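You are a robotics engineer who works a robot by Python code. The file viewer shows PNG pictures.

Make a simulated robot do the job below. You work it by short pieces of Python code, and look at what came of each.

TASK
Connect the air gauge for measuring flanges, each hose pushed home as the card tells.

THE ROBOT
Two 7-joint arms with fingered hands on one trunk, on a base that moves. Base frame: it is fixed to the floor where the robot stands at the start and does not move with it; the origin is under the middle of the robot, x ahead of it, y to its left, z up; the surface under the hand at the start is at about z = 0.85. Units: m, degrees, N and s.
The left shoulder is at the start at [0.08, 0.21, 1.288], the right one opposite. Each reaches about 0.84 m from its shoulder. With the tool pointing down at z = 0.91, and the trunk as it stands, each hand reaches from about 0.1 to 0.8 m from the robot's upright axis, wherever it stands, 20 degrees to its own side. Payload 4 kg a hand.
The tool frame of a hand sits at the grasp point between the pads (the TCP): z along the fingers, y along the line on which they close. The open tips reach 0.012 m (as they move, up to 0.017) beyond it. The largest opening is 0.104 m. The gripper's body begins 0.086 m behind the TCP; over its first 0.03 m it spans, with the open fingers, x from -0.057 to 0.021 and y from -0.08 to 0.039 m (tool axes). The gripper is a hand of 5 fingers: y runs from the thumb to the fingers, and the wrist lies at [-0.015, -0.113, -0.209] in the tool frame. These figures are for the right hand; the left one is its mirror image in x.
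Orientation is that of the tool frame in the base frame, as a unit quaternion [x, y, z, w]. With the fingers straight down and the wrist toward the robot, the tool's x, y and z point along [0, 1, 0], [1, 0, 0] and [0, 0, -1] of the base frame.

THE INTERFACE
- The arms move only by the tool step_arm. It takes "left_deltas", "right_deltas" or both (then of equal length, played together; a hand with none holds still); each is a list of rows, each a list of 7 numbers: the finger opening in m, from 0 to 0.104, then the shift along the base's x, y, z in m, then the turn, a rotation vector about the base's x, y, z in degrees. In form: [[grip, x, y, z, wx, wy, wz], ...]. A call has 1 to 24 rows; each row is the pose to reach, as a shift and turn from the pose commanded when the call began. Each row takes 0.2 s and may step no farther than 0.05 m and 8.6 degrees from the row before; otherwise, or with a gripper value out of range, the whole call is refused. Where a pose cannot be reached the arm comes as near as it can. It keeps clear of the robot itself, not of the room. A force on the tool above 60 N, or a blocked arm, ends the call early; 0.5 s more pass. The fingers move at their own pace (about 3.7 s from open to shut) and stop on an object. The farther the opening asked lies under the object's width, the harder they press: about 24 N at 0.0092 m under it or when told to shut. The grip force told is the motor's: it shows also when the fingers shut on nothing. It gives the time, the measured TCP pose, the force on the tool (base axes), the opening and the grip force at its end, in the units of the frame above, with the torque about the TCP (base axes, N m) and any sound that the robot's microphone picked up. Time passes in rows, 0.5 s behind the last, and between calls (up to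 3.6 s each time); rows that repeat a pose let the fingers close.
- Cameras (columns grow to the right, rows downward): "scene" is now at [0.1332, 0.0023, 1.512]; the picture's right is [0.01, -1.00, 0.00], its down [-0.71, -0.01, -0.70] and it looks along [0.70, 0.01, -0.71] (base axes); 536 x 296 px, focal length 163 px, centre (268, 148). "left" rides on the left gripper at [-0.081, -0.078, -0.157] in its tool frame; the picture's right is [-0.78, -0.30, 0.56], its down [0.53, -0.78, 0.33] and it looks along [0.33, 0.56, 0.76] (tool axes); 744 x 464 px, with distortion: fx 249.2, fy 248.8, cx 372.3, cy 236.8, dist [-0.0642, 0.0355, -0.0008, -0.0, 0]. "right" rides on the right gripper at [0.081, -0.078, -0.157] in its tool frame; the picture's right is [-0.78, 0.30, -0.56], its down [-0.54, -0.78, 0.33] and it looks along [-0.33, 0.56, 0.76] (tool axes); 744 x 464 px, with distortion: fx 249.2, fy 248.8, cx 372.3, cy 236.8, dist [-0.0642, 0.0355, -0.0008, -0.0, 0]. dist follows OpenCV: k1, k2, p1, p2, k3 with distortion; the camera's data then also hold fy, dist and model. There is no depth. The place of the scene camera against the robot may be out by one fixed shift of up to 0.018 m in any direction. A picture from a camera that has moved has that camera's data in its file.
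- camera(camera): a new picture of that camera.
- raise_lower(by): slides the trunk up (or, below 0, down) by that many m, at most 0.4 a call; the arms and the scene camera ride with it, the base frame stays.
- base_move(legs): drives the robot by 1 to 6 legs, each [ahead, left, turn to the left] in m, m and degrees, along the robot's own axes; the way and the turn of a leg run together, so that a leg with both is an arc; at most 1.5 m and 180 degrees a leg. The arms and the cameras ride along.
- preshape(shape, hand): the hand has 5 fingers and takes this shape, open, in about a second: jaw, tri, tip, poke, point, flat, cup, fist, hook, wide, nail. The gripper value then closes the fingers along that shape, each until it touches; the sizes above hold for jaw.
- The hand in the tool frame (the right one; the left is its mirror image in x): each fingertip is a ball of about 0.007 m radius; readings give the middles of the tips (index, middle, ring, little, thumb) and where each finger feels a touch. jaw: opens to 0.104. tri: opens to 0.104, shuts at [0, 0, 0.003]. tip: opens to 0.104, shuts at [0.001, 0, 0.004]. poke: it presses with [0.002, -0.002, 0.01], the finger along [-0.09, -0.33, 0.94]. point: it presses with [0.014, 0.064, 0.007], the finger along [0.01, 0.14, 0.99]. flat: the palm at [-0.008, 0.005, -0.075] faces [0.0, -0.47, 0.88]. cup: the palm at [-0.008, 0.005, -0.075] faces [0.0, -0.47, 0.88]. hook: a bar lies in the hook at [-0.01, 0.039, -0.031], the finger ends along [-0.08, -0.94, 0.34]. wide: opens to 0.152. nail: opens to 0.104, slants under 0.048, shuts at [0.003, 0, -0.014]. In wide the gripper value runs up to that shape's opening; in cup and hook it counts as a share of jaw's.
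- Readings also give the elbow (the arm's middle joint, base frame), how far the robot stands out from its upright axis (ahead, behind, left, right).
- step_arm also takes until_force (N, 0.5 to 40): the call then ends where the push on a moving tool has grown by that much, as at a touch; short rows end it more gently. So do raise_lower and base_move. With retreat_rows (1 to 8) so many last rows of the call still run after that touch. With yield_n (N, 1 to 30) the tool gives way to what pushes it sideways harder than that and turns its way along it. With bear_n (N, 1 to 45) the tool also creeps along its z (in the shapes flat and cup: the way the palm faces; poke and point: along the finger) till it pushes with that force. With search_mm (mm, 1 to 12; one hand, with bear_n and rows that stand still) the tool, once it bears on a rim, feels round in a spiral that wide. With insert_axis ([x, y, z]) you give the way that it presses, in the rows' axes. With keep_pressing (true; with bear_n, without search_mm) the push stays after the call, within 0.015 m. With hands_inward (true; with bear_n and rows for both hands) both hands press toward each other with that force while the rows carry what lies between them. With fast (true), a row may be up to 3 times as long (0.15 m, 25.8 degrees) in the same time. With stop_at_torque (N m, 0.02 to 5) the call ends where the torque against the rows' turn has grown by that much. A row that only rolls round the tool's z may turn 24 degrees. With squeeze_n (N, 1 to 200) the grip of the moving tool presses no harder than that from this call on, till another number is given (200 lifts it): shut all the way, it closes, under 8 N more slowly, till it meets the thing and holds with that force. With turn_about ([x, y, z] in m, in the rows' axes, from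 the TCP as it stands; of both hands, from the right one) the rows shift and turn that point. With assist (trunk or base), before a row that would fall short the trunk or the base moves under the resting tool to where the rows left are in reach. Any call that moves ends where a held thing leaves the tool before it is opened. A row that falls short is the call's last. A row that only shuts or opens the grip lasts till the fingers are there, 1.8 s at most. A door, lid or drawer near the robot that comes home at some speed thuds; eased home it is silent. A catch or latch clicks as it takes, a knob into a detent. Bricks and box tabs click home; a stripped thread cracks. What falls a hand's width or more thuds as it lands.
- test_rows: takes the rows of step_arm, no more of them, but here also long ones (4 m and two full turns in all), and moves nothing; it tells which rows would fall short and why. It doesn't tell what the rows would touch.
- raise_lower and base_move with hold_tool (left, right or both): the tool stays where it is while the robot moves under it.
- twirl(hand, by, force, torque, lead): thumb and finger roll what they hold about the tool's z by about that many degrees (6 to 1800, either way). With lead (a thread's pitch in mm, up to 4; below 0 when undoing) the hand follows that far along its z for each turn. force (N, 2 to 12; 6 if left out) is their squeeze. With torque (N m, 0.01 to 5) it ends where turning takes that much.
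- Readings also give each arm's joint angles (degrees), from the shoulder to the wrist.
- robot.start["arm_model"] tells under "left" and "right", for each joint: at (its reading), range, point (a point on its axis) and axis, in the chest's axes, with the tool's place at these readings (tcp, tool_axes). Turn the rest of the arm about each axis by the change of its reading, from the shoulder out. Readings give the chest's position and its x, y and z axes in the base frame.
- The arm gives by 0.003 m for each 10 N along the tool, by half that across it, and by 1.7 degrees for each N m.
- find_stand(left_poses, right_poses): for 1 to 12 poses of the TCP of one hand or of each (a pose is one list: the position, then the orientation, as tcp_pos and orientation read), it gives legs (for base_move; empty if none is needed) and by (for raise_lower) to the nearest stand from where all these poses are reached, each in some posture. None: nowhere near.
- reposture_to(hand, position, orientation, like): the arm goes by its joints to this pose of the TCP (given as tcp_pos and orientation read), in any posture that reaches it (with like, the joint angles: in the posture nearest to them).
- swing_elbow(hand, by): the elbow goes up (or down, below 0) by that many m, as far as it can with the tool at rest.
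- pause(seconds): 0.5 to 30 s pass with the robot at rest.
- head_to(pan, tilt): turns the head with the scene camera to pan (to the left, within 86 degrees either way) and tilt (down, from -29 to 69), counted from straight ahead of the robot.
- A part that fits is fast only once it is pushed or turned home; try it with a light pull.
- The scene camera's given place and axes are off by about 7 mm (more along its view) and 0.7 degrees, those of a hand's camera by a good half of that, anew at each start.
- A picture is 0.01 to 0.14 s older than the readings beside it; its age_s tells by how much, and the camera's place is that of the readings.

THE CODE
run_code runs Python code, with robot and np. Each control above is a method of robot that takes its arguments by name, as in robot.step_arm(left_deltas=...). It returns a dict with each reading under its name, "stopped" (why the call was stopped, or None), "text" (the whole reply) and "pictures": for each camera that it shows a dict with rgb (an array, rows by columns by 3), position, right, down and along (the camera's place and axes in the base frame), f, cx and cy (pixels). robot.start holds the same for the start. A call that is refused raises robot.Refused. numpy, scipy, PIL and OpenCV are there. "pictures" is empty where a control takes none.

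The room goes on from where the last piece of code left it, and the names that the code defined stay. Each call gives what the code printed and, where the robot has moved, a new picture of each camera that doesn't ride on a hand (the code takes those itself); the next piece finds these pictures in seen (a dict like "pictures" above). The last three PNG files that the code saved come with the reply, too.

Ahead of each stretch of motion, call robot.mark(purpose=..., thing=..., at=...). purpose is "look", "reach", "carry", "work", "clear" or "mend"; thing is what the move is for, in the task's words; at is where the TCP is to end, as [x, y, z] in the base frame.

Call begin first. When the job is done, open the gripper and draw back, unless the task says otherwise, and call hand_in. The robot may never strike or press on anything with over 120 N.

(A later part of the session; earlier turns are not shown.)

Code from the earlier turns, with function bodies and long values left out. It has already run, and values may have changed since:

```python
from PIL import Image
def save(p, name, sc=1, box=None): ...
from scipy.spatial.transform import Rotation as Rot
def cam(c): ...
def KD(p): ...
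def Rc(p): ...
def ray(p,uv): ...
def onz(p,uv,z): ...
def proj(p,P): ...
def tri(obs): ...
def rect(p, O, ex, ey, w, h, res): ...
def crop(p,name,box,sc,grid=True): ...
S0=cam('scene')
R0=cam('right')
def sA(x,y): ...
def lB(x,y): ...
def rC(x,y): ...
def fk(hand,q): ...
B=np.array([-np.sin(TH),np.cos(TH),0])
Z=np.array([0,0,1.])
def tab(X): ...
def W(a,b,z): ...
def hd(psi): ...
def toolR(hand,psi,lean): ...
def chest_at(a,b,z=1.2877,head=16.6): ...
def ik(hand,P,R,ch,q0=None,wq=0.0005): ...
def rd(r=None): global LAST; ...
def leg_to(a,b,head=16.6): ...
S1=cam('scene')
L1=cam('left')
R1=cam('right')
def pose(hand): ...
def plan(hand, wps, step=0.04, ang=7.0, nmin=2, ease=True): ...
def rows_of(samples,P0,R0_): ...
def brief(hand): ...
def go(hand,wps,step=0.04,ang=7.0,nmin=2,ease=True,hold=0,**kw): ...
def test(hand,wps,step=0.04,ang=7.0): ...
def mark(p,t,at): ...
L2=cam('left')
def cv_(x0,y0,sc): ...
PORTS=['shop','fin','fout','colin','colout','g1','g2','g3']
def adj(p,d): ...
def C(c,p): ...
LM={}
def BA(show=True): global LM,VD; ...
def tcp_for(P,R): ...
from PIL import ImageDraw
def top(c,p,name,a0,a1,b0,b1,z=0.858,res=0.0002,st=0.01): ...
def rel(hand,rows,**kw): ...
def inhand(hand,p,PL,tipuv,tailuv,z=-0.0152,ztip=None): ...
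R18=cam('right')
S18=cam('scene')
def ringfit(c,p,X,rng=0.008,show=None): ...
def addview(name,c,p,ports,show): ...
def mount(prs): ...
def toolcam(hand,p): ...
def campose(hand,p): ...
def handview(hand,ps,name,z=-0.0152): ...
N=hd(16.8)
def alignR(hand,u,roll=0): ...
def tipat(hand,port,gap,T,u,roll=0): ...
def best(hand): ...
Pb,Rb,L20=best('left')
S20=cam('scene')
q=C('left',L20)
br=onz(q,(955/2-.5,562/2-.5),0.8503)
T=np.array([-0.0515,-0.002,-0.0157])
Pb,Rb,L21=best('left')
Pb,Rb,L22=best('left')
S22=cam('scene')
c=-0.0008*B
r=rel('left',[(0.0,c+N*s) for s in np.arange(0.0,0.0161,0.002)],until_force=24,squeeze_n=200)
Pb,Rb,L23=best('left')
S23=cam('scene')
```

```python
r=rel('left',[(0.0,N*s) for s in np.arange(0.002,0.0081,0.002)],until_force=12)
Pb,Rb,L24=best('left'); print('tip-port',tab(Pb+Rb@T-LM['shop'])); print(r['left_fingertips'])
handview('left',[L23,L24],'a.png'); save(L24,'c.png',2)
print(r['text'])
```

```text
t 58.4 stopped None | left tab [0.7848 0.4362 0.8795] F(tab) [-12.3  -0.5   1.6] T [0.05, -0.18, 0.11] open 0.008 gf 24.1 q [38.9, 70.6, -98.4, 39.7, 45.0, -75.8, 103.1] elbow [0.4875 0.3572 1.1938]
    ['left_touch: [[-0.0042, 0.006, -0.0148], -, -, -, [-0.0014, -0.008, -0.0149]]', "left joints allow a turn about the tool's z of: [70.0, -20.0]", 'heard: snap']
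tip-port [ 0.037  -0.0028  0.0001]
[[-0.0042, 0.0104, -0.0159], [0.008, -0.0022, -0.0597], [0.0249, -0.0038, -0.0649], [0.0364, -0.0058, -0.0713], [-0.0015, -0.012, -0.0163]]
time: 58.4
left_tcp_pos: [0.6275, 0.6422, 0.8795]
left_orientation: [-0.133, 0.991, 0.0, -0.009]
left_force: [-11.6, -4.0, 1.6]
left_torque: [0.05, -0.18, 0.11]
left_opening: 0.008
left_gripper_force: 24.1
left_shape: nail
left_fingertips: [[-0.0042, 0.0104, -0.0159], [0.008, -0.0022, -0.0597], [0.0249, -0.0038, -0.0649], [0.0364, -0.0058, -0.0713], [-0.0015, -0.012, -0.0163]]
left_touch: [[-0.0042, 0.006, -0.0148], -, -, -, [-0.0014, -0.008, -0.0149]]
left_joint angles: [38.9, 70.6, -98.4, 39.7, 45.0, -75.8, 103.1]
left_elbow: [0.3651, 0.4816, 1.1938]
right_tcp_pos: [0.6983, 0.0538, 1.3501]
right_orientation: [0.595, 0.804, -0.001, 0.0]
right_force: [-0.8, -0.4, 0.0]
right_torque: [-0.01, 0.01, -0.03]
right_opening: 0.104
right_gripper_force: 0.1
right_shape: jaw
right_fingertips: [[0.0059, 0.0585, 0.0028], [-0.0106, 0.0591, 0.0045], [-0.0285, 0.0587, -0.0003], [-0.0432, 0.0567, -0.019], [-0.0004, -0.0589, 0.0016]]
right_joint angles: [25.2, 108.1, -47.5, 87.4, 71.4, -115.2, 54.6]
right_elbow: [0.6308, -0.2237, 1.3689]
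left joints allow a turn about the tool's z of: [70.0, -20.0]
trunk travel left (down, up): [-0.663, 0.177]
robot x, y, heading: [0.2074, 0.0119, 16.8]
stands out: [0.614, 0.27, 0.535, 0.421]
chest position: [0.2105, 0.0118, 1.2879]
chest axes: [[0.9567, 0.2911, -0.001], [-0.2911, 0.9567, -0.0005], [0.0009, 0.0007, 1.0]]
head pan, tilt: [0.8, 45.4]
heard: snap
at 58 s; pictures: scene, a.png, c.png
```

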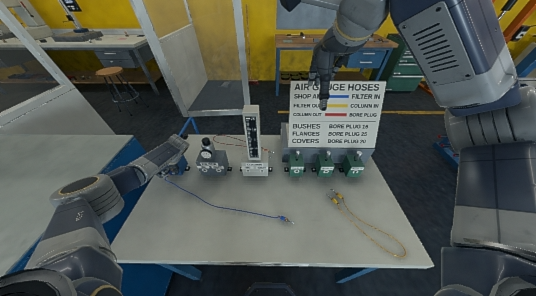

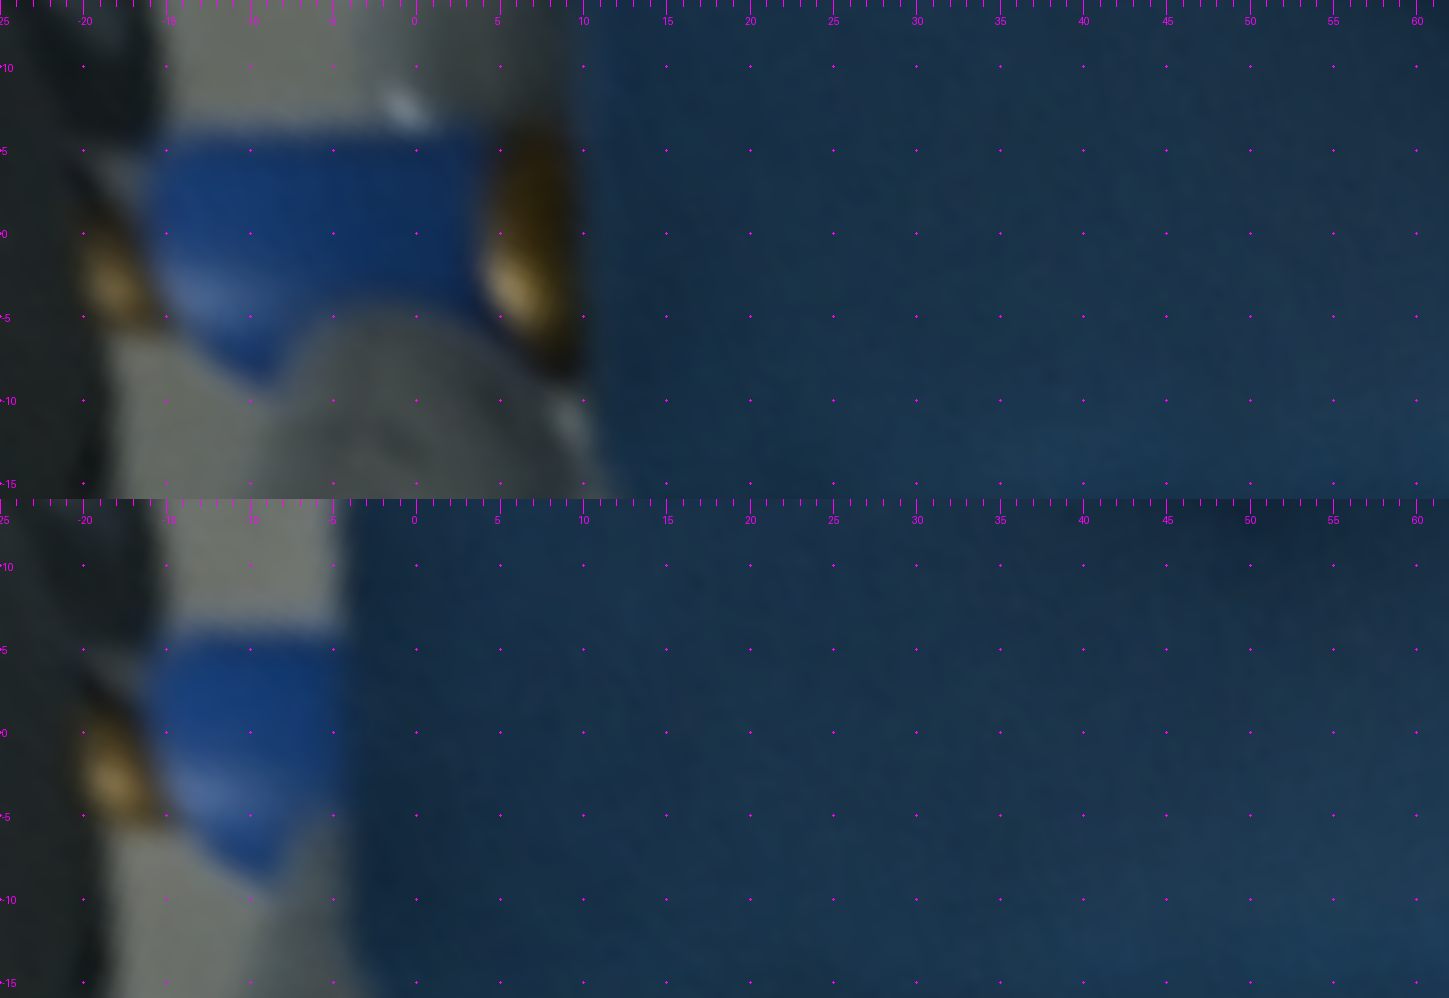

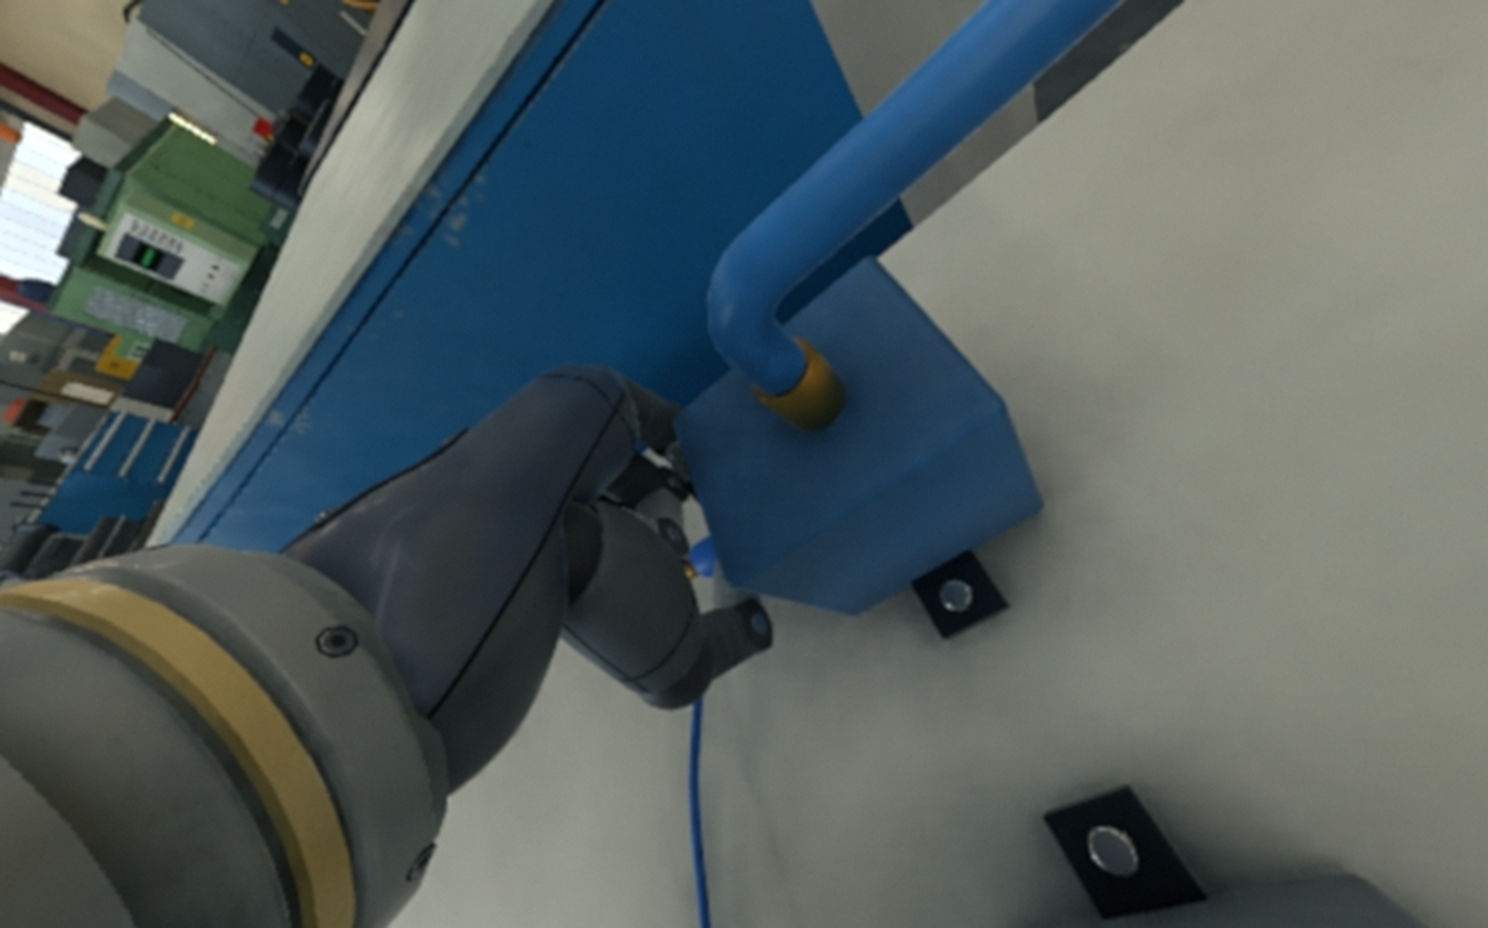

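```python
mark('work','light pull on the blue hose at SHOP AIR',Pb-0.002*N)
r=rel('left',[(0.0,-N*s) for s in (0.004,0.008,0.0115,0.0125)])
Pb,Rb,L25=best('left'); print('tip-port',tab(Pb+Rb@T-LM['shop']))
handview('left',[L24,L25],'a.png')
R25=cam('right'); t25=top('right',R25,'b.png',0.44,0.76,-0.25,0.15,z=0.8573,res=0.0004,st=0.02)
```

```text
t 59.3 stopped None | left tab [0.7824 0.4362 0.8812] F(tab) [ 6.4  0.8 -1.3] T [-0.03, 0.13, 0.05] open 0.0078 gf 24.8 q [41.2, 70.6, -98.6, 43.5, 44.1, -76.3, 104.0] elbow [0.479  0.3658 1.1886]
    ['left_touch: [[-0.005, 0.0053, -0.0149], -, -, -, [-0.0033, -0.0082, -0.0146]]', "left joints allow a turn about the tool's z of: [70.0, -30.0]"]
tip-port [ 0.034  -0.0037  0.0008]
at 59 s; pictures: scene, a.png, b.png
```

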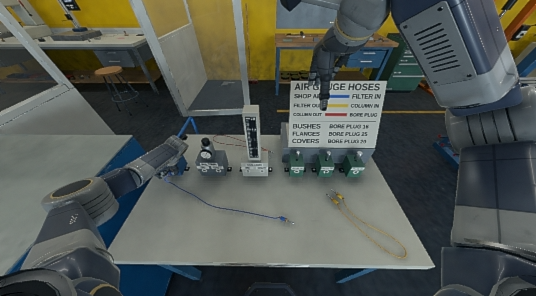

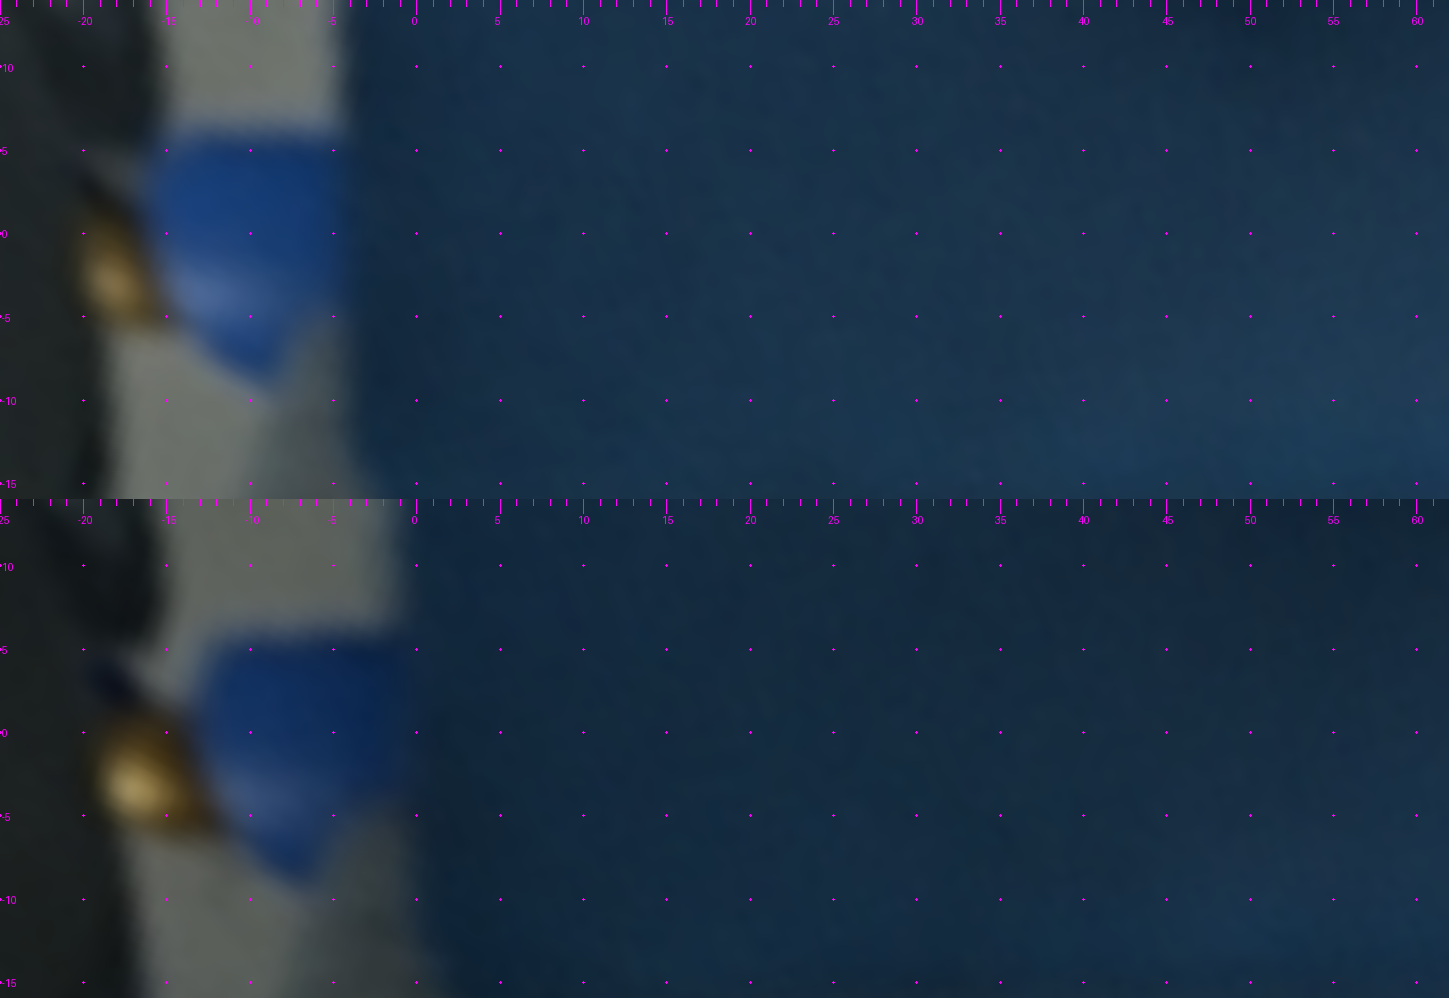

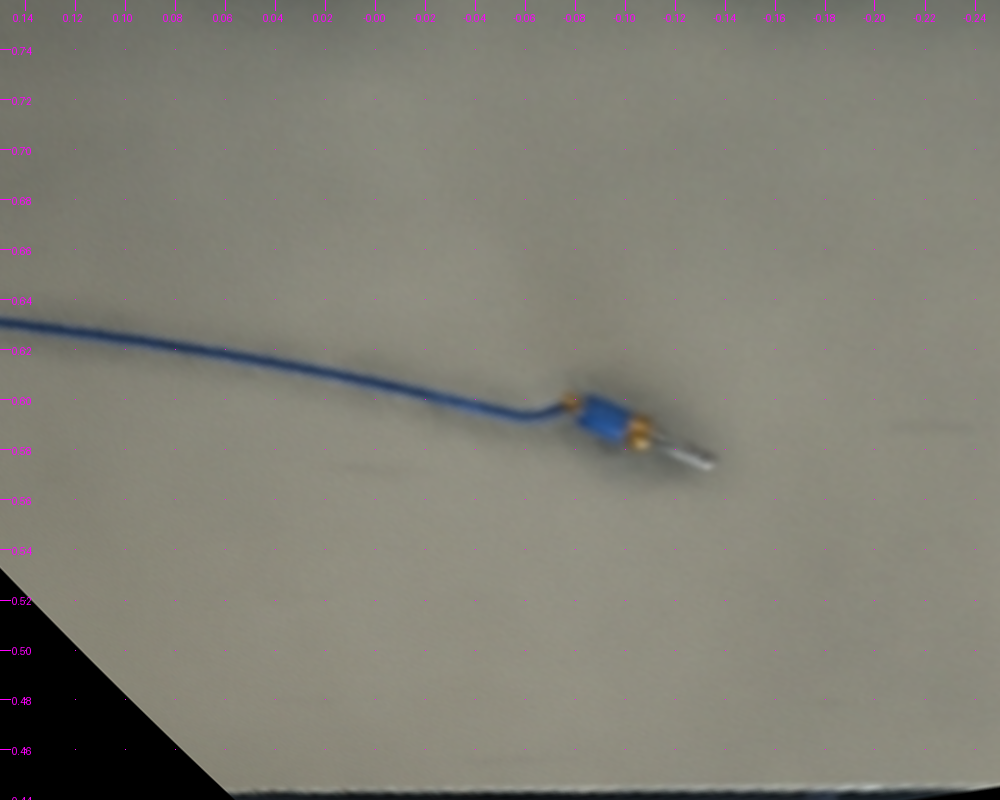

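```python
mark('clear','blue hose at SHOP AIR',W(0.70,0.42,0.925))
r=rel('left',[(0.010,0.003*N),(0.026,0.003*N)])
P,R=pose('left')
Pg=t25(603,417); tip=t25(716,464); tail=t25(562,400); psi=np.degrees(np.arctan2(*(tip-tail)[[1,0]])); print(tab(Pg),psi)
Rg=toolR('left',psi,0); NP=np.array([-0.003,-0.001,-0.0148])
mark('reach','blue hose, second plug',Pg-Rg@NP)
r=go('left',[(P+0.022*Z-0.006*N,R,0.026),(W(0.69,0.41,0.925),toolR('left',5,0),0.026),(W(0.62,0.17,0.92),toolR('left',-45,0),0.026),(Pg+0.025*Z-Rg@NP,Rg,0.026)],step=0.036)
L26=cam('left'); PL26=pose('left'); t26=top('left',L26,'a.png',0.54,0.64,-0.16,-0.04,z=0.8573,res=0.00012)
S26=cam('scene'); crop(S26,'b.png',(130,130,230,210),12)
```

```text
t 60.8 stopped None | left tab [0.7799 0.435  0.88  ] F(tab) [-0.8 -0.1  0.1] T [-0.01, 0.02, 0.0] open 0.0275 gf 0.0 q [40.9, 70.5, -98.5, 42.9, 44.2, -76.3, 103.8] elbow [0.4825 0.3619 1.1912]
    ["left joints allow a turn about the tool's z of: [70.0, -30.0]"]
[ 0.5932 -0.0912  0.8573] -95.96700907787456
t 66.0 stopped None | left tab [ 0.5946 -0.0862  0.8696] F(tab) [-0.3 -0.1 -0.1] T [-0.01, -0.01, 0.0] open 0.0275 gf 0.1 q [15.4, 65.4, -117.3, 100.5, 19.4, -64.8, 89.0] elbow [0.5413 0.254  1.1705]
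    ["left joints allow a turn about the tool's z of: [60.0, -120.0]"]
at 66 s; pictures: scene, a.png, b.png
```

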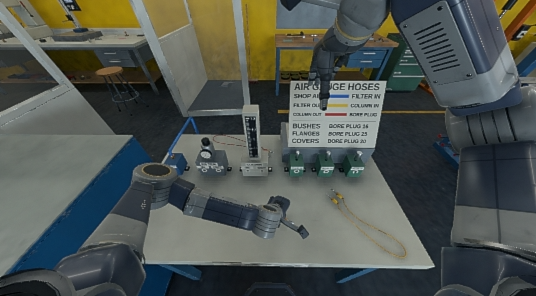

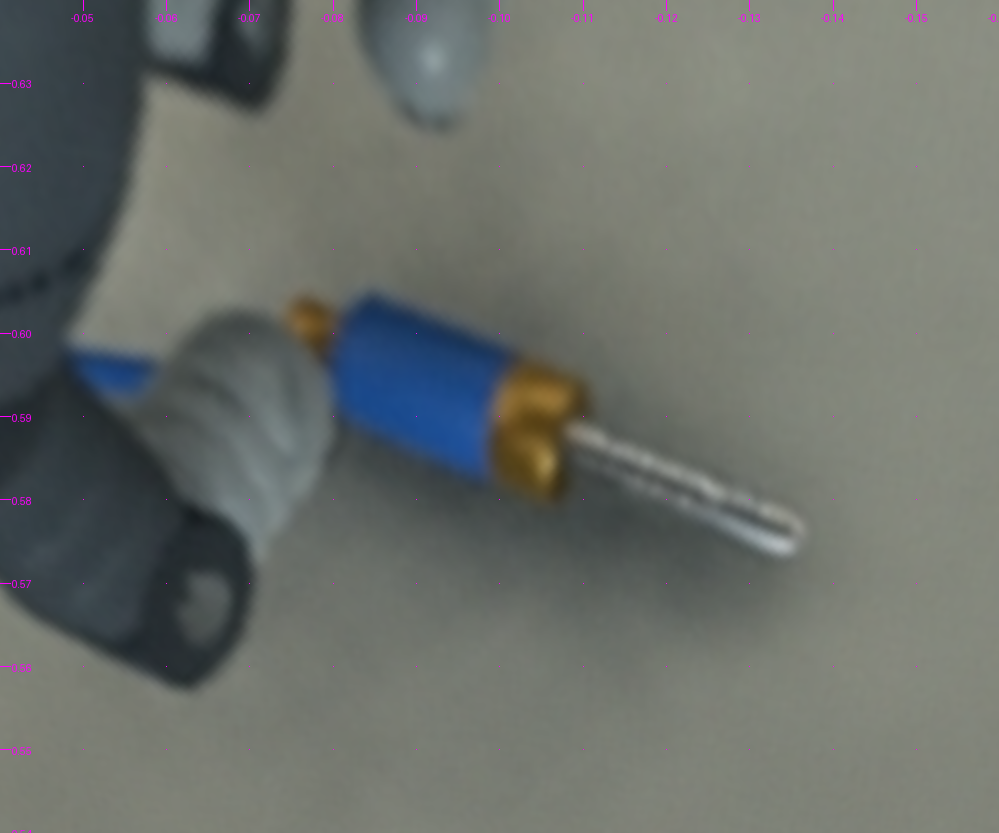

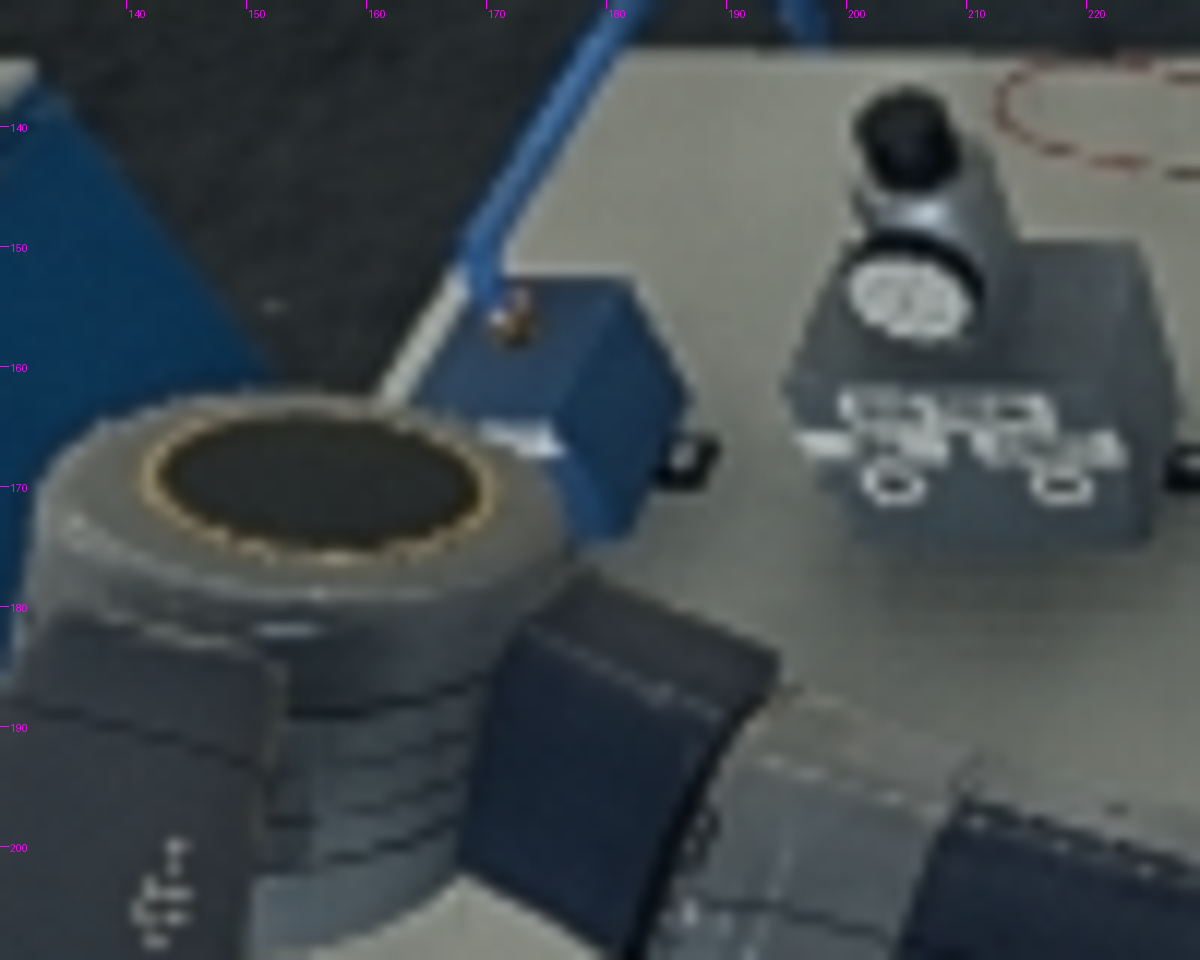

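```python
h2=lambda x,y:(x/2-.5,y/2-.5); h3=lambda x,y:(x/3-.5,y/3-.5)
X,e=tri([(C('right',R18),h2(163,277)),(C('scene',S18),h3(618,463)),(C('left',L1),cv_(330,0,4)(158,961))]); print('dial',tab(X),e)
X,e=tri([(C('right',R18),h2(186,207)),(C('scene',S20),cv_(130,130,12)(905,128)),(C('scene',S1),cv_(130,90,6)(322,262))]); print('knob',tab(X),e)
X,e=tri([(C('right',R18),h2(259,360)),(C('right',R0),rC(283,315)),(C('scene',S20),cv_(130,130,12)(1095,385))]); print('filter top FR',tab(X),e)
X,e=tri([(C('right',R1),cv_(100,130,5)(626,210)),(C('right',R0),rC(880,460)),(C('left',L2),cv_(90,90,5)(27,492))]); print('column base top BR',tab(X),e)
P=np.array(robot.start['right_tcp_pos']);R=Rot.from_quat(robot.start['right_orientation']).as_matrix()
res=0.0003
im=Image.fromarray(rect(C('scene',S0),P+R@np.array([0.13,-0.045,-0.25]),-R[:,0],R[:,2],0.22,0.28,res)); d=ImageDraw.Draw(im)
for x in range(-80,130,10):
    u=(0.13-x/1000)/res; d.text((u-8,2),str(x),fill=(255,0,255))
    for z in range(-240,30,10): v=(z/1000+0.25)/res; d.ellipse([u-1,v-1,u+1,v+1],fill=(255,0,255))
for z in range(-240,30,20): d.text((2,(z/1000+0.25)/res-5),str(z),fill=(255,0,255))
im.save('a.png')
```

```text
dial [0.8045 0.2437 1.0028] [0.0005, 0.0016, 0.0013]
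knob [0.8431 0.2443 1.0508] [0.0016, 0.0016, 0.0009]
filter top FR [0.7978 0.1817 0.9597] [0.0011, 0.0024, 0.0014]
column base top BR [ 0.8794 -0.0254  0.9531] [0.0015, 0.0013, 0.0004]
at 66 s; pictures: a.png
```

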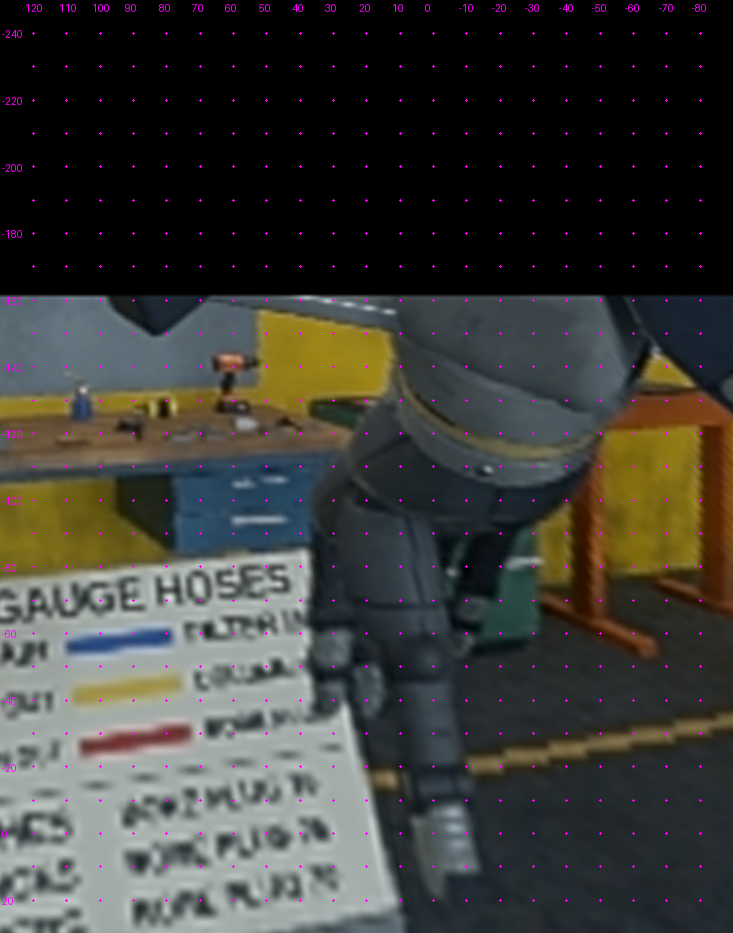

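```python
def grasp_pose(hand,tip,tail,lean=6,back=0.0505):
    u=tip-tail;u[2]=0;u/=np.linalg.norm(u); psi=np.degrees(np.arctan2(u[1],u[0]))
    R=toolR(hand,psi,lean); Pg=tip-back*u; Pg[2]=0.8582
    NPh=np.array([-0.003 if hand=='left' else 0.003,-0.001,-0.0148])
    return Pg-R@NPh,R,psi
Pt,Rg,psi=grasp_pose('left',t26(801,538),t26(295,317)); print(tab(Pt),psi)
r=go('left',[(Pt+0.001*Z,Rg,0.026)],step=0.008)
r=rel('left',[(0.026,-0.002*Z)]*3+[(0.0,-0.002*Z)]*2,bear_n=3,squeeze_n=8)
print(r['left_fingertips'])
L27=cam('left'); PL27=pose('left'); print([tab(PL27[0]+PL27[1]@np.array(r['left_fingertips'][i])) for i in (0,4)])
def handview(hand,ps,name,lean=6):
    s=-1 if hand=='left' else 1; res=0.00006; ims=[]; t=np.radians(lean)
    ex=np.array([s*np.cos(t),0,np.sin(t)]); O=np.array([0,0,-0.0148])
    for p in ps:
        im=Image.fromarray(rect(toolcam(hand,p),O-0.025*ex+[0,0.014,0],ex,[0,-1,0],0.087,0.03,res)); d=ImageDraw.Draw(im)
        for k in range(-25,62,1):
            x=(k/1000+0.025)/res; d.line([x,0,x,14 if k%5==0 else 6],fill=(255,0,255))
            if k%5==0:
                d.text((x-5,15),str(k),fill=(255,0,255))
                for j in range(-15,14,5): y=(0.014-j/1000)/res; d.ellipse([x-1,y-1,x+1,y+1],fill=(255,0,255))
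        for j in range(-15,14,5): d.text((2,(0.014-j/1000)/res-5),str(j),fill=(255,0,255))
        ims.append(np.array(im))
    Image.fromarray(np.vstack(ims)).save(name)
def hv(hand,x,y,lean=6):
    s=-1 if hand=='left' else 1; t=np.radians(lean)
    return np.array([0,0,-0.0148])+x/1000*np.array([s*np.cos(t),0,np.sin(t)])+np.array([0,y/1000,0])
print('plane z at tip',(PL27[0]+PL27[1]@hv('left',54,0))[2])
mark('carry','blue hose to FILTER IN',LM['fin']-0.06*N-0.015*Z)
r=rel('left',[(0.0,Z*h) for h in (0.003,0.009,0.017,0.025)])
L28=cam('left'); handview('left',[L27,L28],'a.png')
```

```text
[ 0.5971 -0.0889  0.8432] -96.99372755615573
t 67.4 stopped None | left tab [ 0.5991 -0.0884  0.8425] F(tab) [0.9 0.2 0.1] T [-0.06, 0.01, -0.04] open 0.0276 gf 0.0 q [20.1, 61.4, -119.7, 96.5, 14.8, -54.2, 89.9] elbow [0.526  0.2723 1.1542]
    ['left_touch: [-, -, -, -, [0.0025, -0.0246, -0.008]]', "left joints allow a turn about the tool's z of: [360.0, -140.0]"]
t 69.9 stopped None | left tab [ 0.5995 -0.0884  0.8423] F(tab) [0.8 0.7 2.8] T [0.0, -0.05, -0.03] open 0.009 gf 8.0 q [20.1, 61.3, -119.6, 96.4, 14.7, -54.1, 89.9] elbow [0.5251 0.2719 1.1531]
    ['left_mean force: [-0.14, 0.51, 2.97]', 'left_touch: [[-0.0029, 0.0074, -0.0116], -, -, -, [-0.0032, -0.0083, -0.0152]]', 'right_mean force: [-0.05, -0.11, 0.02]', "left joints allow a turn about the tool's z of: [360.0, -140.0]"]
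[[-0.0044, 0.0103, -0.0136], [0.0082, -0.0035, -0.0531], [0.0252, -0.0066, -0.0632], [0.0363, -0.0079, -0.0676], [-0.003, -0.0136, -0.0165]]
[array([ 0.6078, -0.0951,  0.8563]), array([ 0.5865, -0.0841,  0.859 ])]
plane z at tip 0.8570854814464003
t 71.1 stopped None | left tab [ 0.5976 -0.09    0.8673] F(tab) [1.  0.3 0. ] T [-0.03, -0.03, -0.04] open 0.009 gf 8.4 q [20.6, 63.6, -117.6, 100.2, 17.7, -56.8, 88.3] elbow [0.5278 0.2752 1.1621]
    ['left_touch: [[-0.0042, 0.0056, -0.0146], -, -, -, [-0.0032, -0.0084, -0.015]]', "left joints allow a turn about the tool's z of: [360.0, -130.0]"]
at 71 s; pictures: scene, a.png
```

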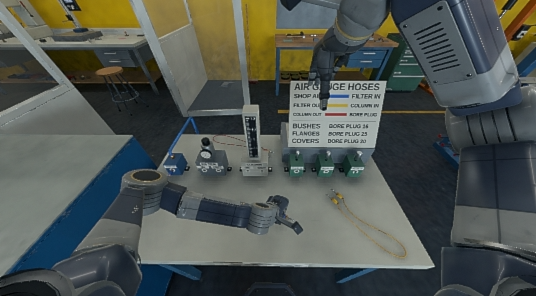

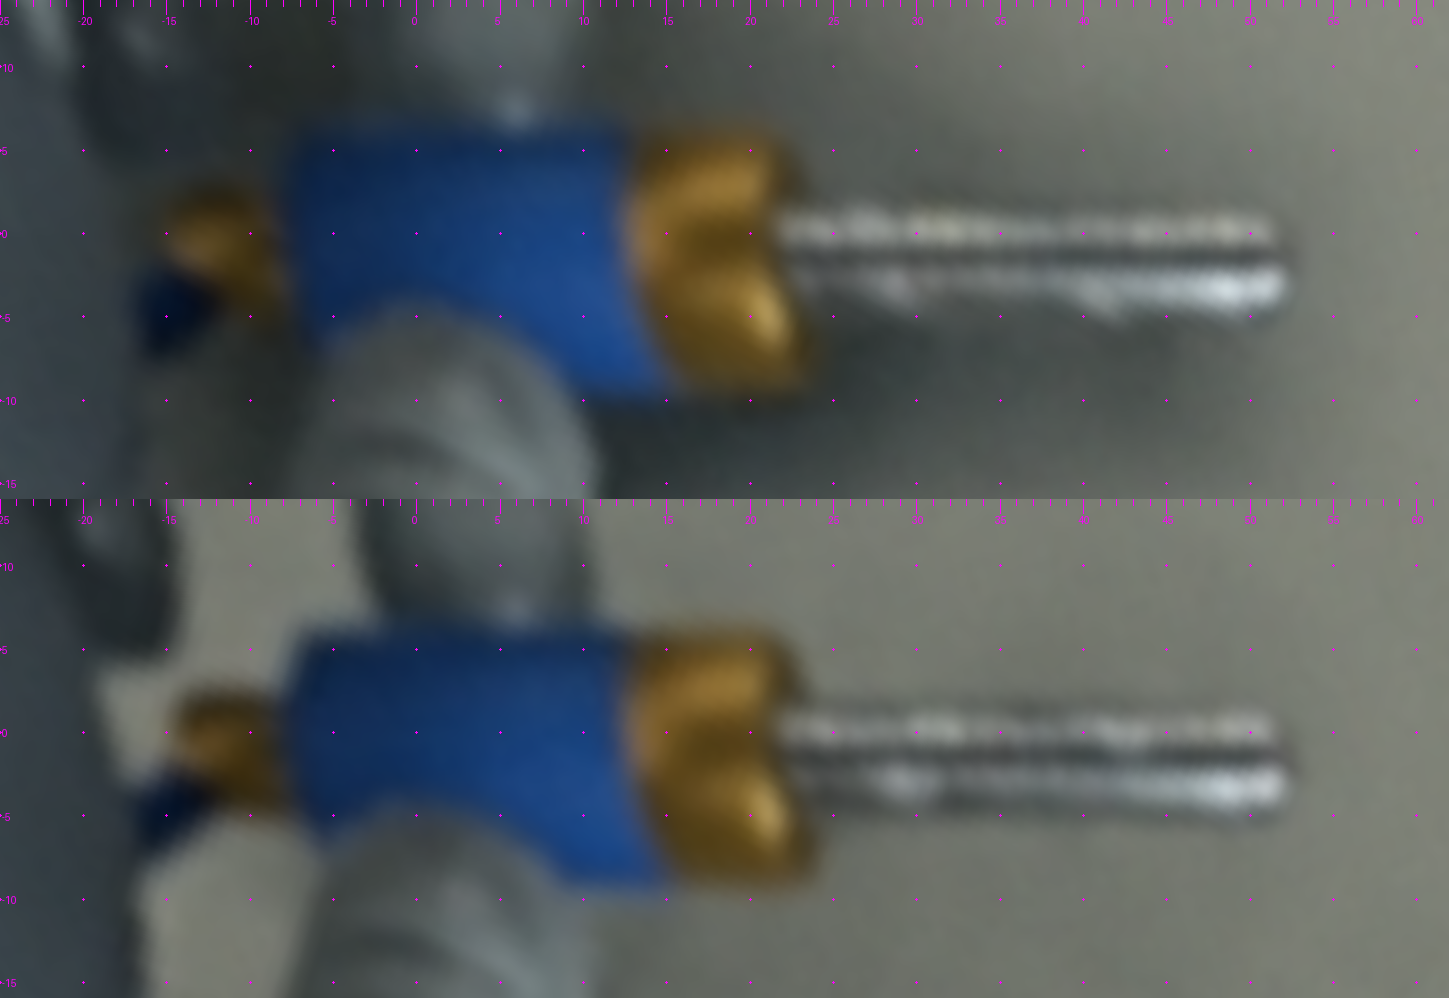

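```python
print({k:tab(LM[k]) for k in PORTS})
PT={'shop':W(0.7997,0.434,0.895),'fin':W(0.8001,0.279,0.895),'fout':W(0.8003,0.2105,0.895),'colin':W(0.8007,0.0687,0.895),'colout':W(0.8008,0.001,0.895),'g3':W(0.8024,-0.4446,0.895)}
def tipat(hand,port,gap,T,u,roll=0):
    R=alignR(hand,u,roll); return PT[port]-gap*N-R@T,R
T=hv('left',52.6,-1.7); U=T-hv('left',-13,-1.2)
P1,R1_=tipat('left','fin',0.05,T,U,15); P2,_=tipat('left','fin',0.007,T,U,15)
wps=[(W(0.605,0.05,0.91),toolR('left',-55,6),0.0),(W(0.64,0.235,0.90),Rot.from_euler('z',-15,degrees=True).as_matrix()@R1_,0.0),(P1,R1_,0.0),(P2,R1_,0.0)]
test('left',wps+[(P2+0.05*N,R1_,0.0)])
r=go('left',wps,step=0.03,ang=6.5)
Pb,Rb,L29=best('left'); print('tip-port',tab(Pb+Rb@T-PT['fin']))
handview('left',[L27,L29],'a.png'); save(L29,'c.png',2); R29=cam('right'); crop(R29,'b.png',(0,50,300,350),4)
```

```text
{'shop': array([0.7997, 0.4361, 0.8943]), 'fin': array([0.8006, 0.2798, 0.8944]), 'fout': array([0.8006, 0.2113, 0.8945]), 'colin': array([0.801 , 0.0694, 0.8944]), 'colout': array([0.8011, 0.0017, 0.8944]), 'g1': array([ 0.8021, -0.1641,  0.8944]), 'g2': array([ 0.8027, -0.3045,  0.8944]), 'g3': array([ 0.8029, -0.4444,  0.8945])}
21 every row is in reach
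left fingertips at the last pose, as now bent (base frame): [[0.679, 0.505, 0.897], [0.67, 0.479, 0.935], [0.654, 0.47, 0.939], [0.643, 0.464, 0.942], [0.685, 0.483, 0.893]]
t 76.3 stopped None | left tab [0.7428 0.2839 0.8814] F(tab) [ 0.5 -1.5 -0.8] T [0.02, 0.01, 0.0] open 0.009 gf 7.6 q [31.5, 56.9, -92.8, 64.3, 16.7, -103.6, 130.2] elbow [0.4838 0.3106 1.1255]
    ['left_touch: [[-0.004, 0.0061, -0.0137], -, -, -, [-0.0033, -0.0084, -0.0158]]', "left joints allow a turn about the tool's z of: [120.0, -70.0]"]
tip-port [-0.0067  0.0002 -0.0004]
at 76 s; pictures: scene, a.png, c.png, b.png
```

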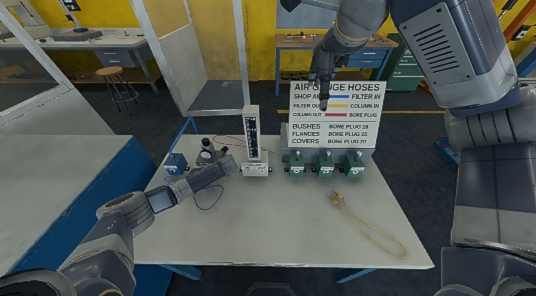

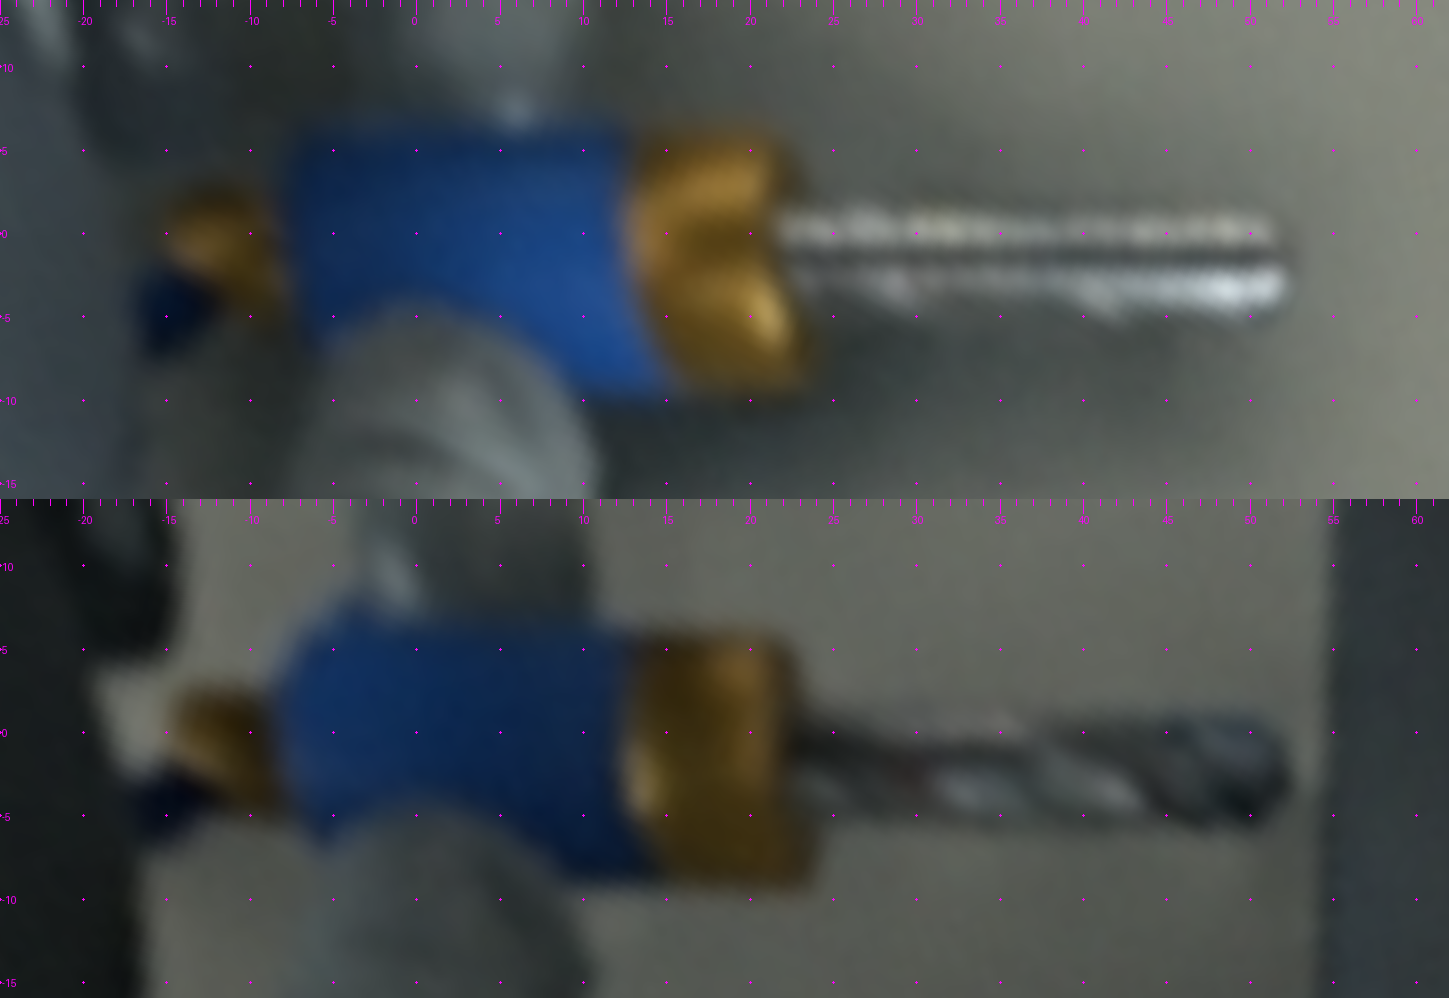

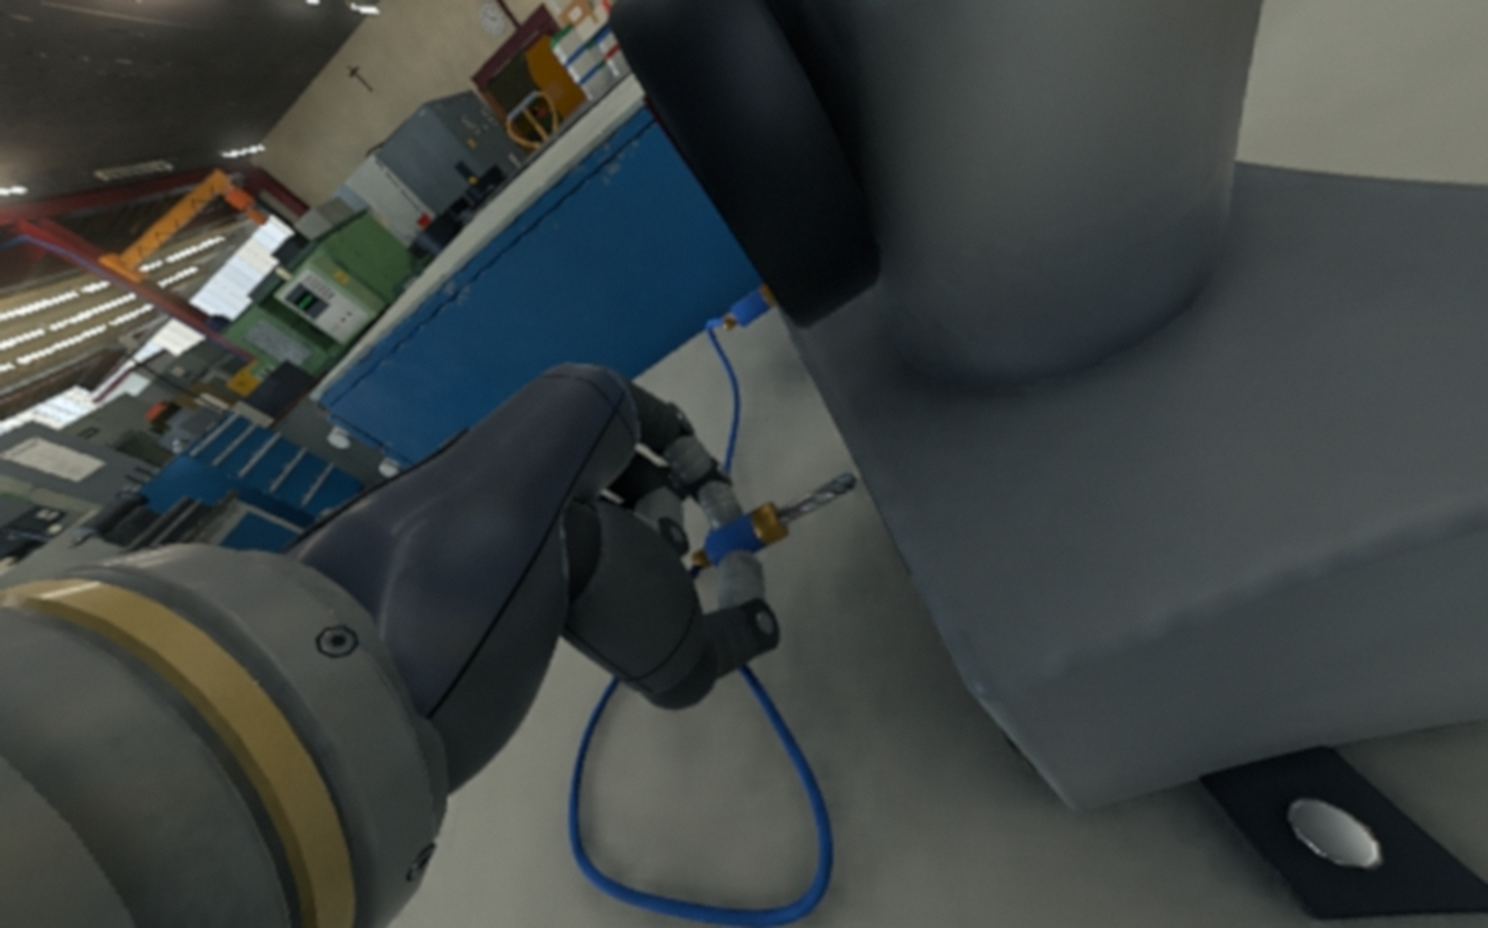

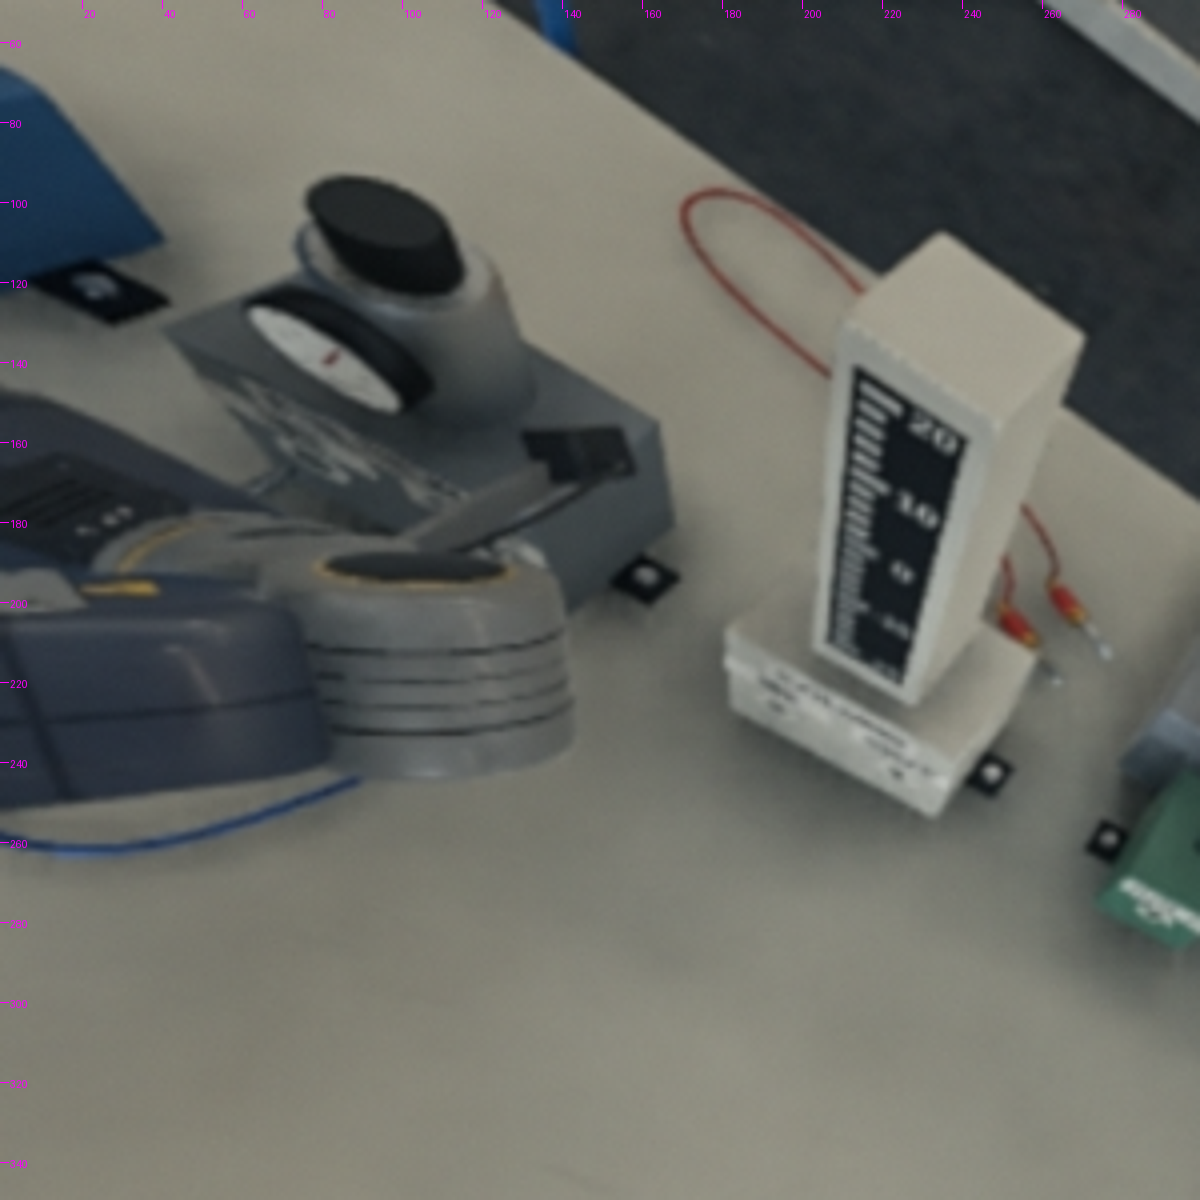

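```python
def start_in(hand,port,T,thing):
    Pb,Rb,_=best(hand); e=Pb+Rb@T-PT[port]; gap=-e@N; c=-(e+gap*N)
    mark('work',thing,Pb+(gap+0.032)*N)
    ss=np.linspace(0,gap+0.011,8)[1:]
    r=rel(hand,[(0.0,c*min(1,s/0.004)+N*s) for s in ss],until_force=3)
    Pb,Rb,p=best(hand); e=Pb+Rb@T-PT[port]; print('tip-port',tab(e)); return e@N,p
def push_home(hand,port,T,depth,to=0.040,c=np.zeros(3)):
    ss=np.r_[0,0.001,np.linspace(0.003,to-depth,9)]
    r=rel(hand,[(0.0,c+N*s) for s in ss],until_force=28,squeeze_n=200)
    Pb,Rb,p=best(hand); e=Pb+Rb@T-PT[port]; print('tip-port',tab(e),'torque tab',tab(r[hand+'_torque'])); return r,p
T=hv('left',52.6,-2.4)
dep,L30=start_in('left','fin',T,'blue hose into FILTER IN')
handview('left',[L29,L30],'a.png')
```

```text
t 78.2 stopped None | left tab [0.7605 0.2851 0.8801] F(tab) [-2.5 -0.4  0.5] T [0.01, -0.07, 0.0] open 0.009 gf 7.9 q [28.3, 57.8, -90.9, 59.0, 17.2, -101.2, 128.8] elbow [0.494  0.3021 1.1309]
    ['left_touch: [[-0.003, 0.0055, -0.0136], -, -, -, [-0.0019, -0.0075, -0.015]]', "left joints allow a turn about the tool's z of: [120.0, -70.0]"]
tip-port [ 0.0114  0.0006 -0.001 ]
at 78 s; pictures: scene, a.png
```

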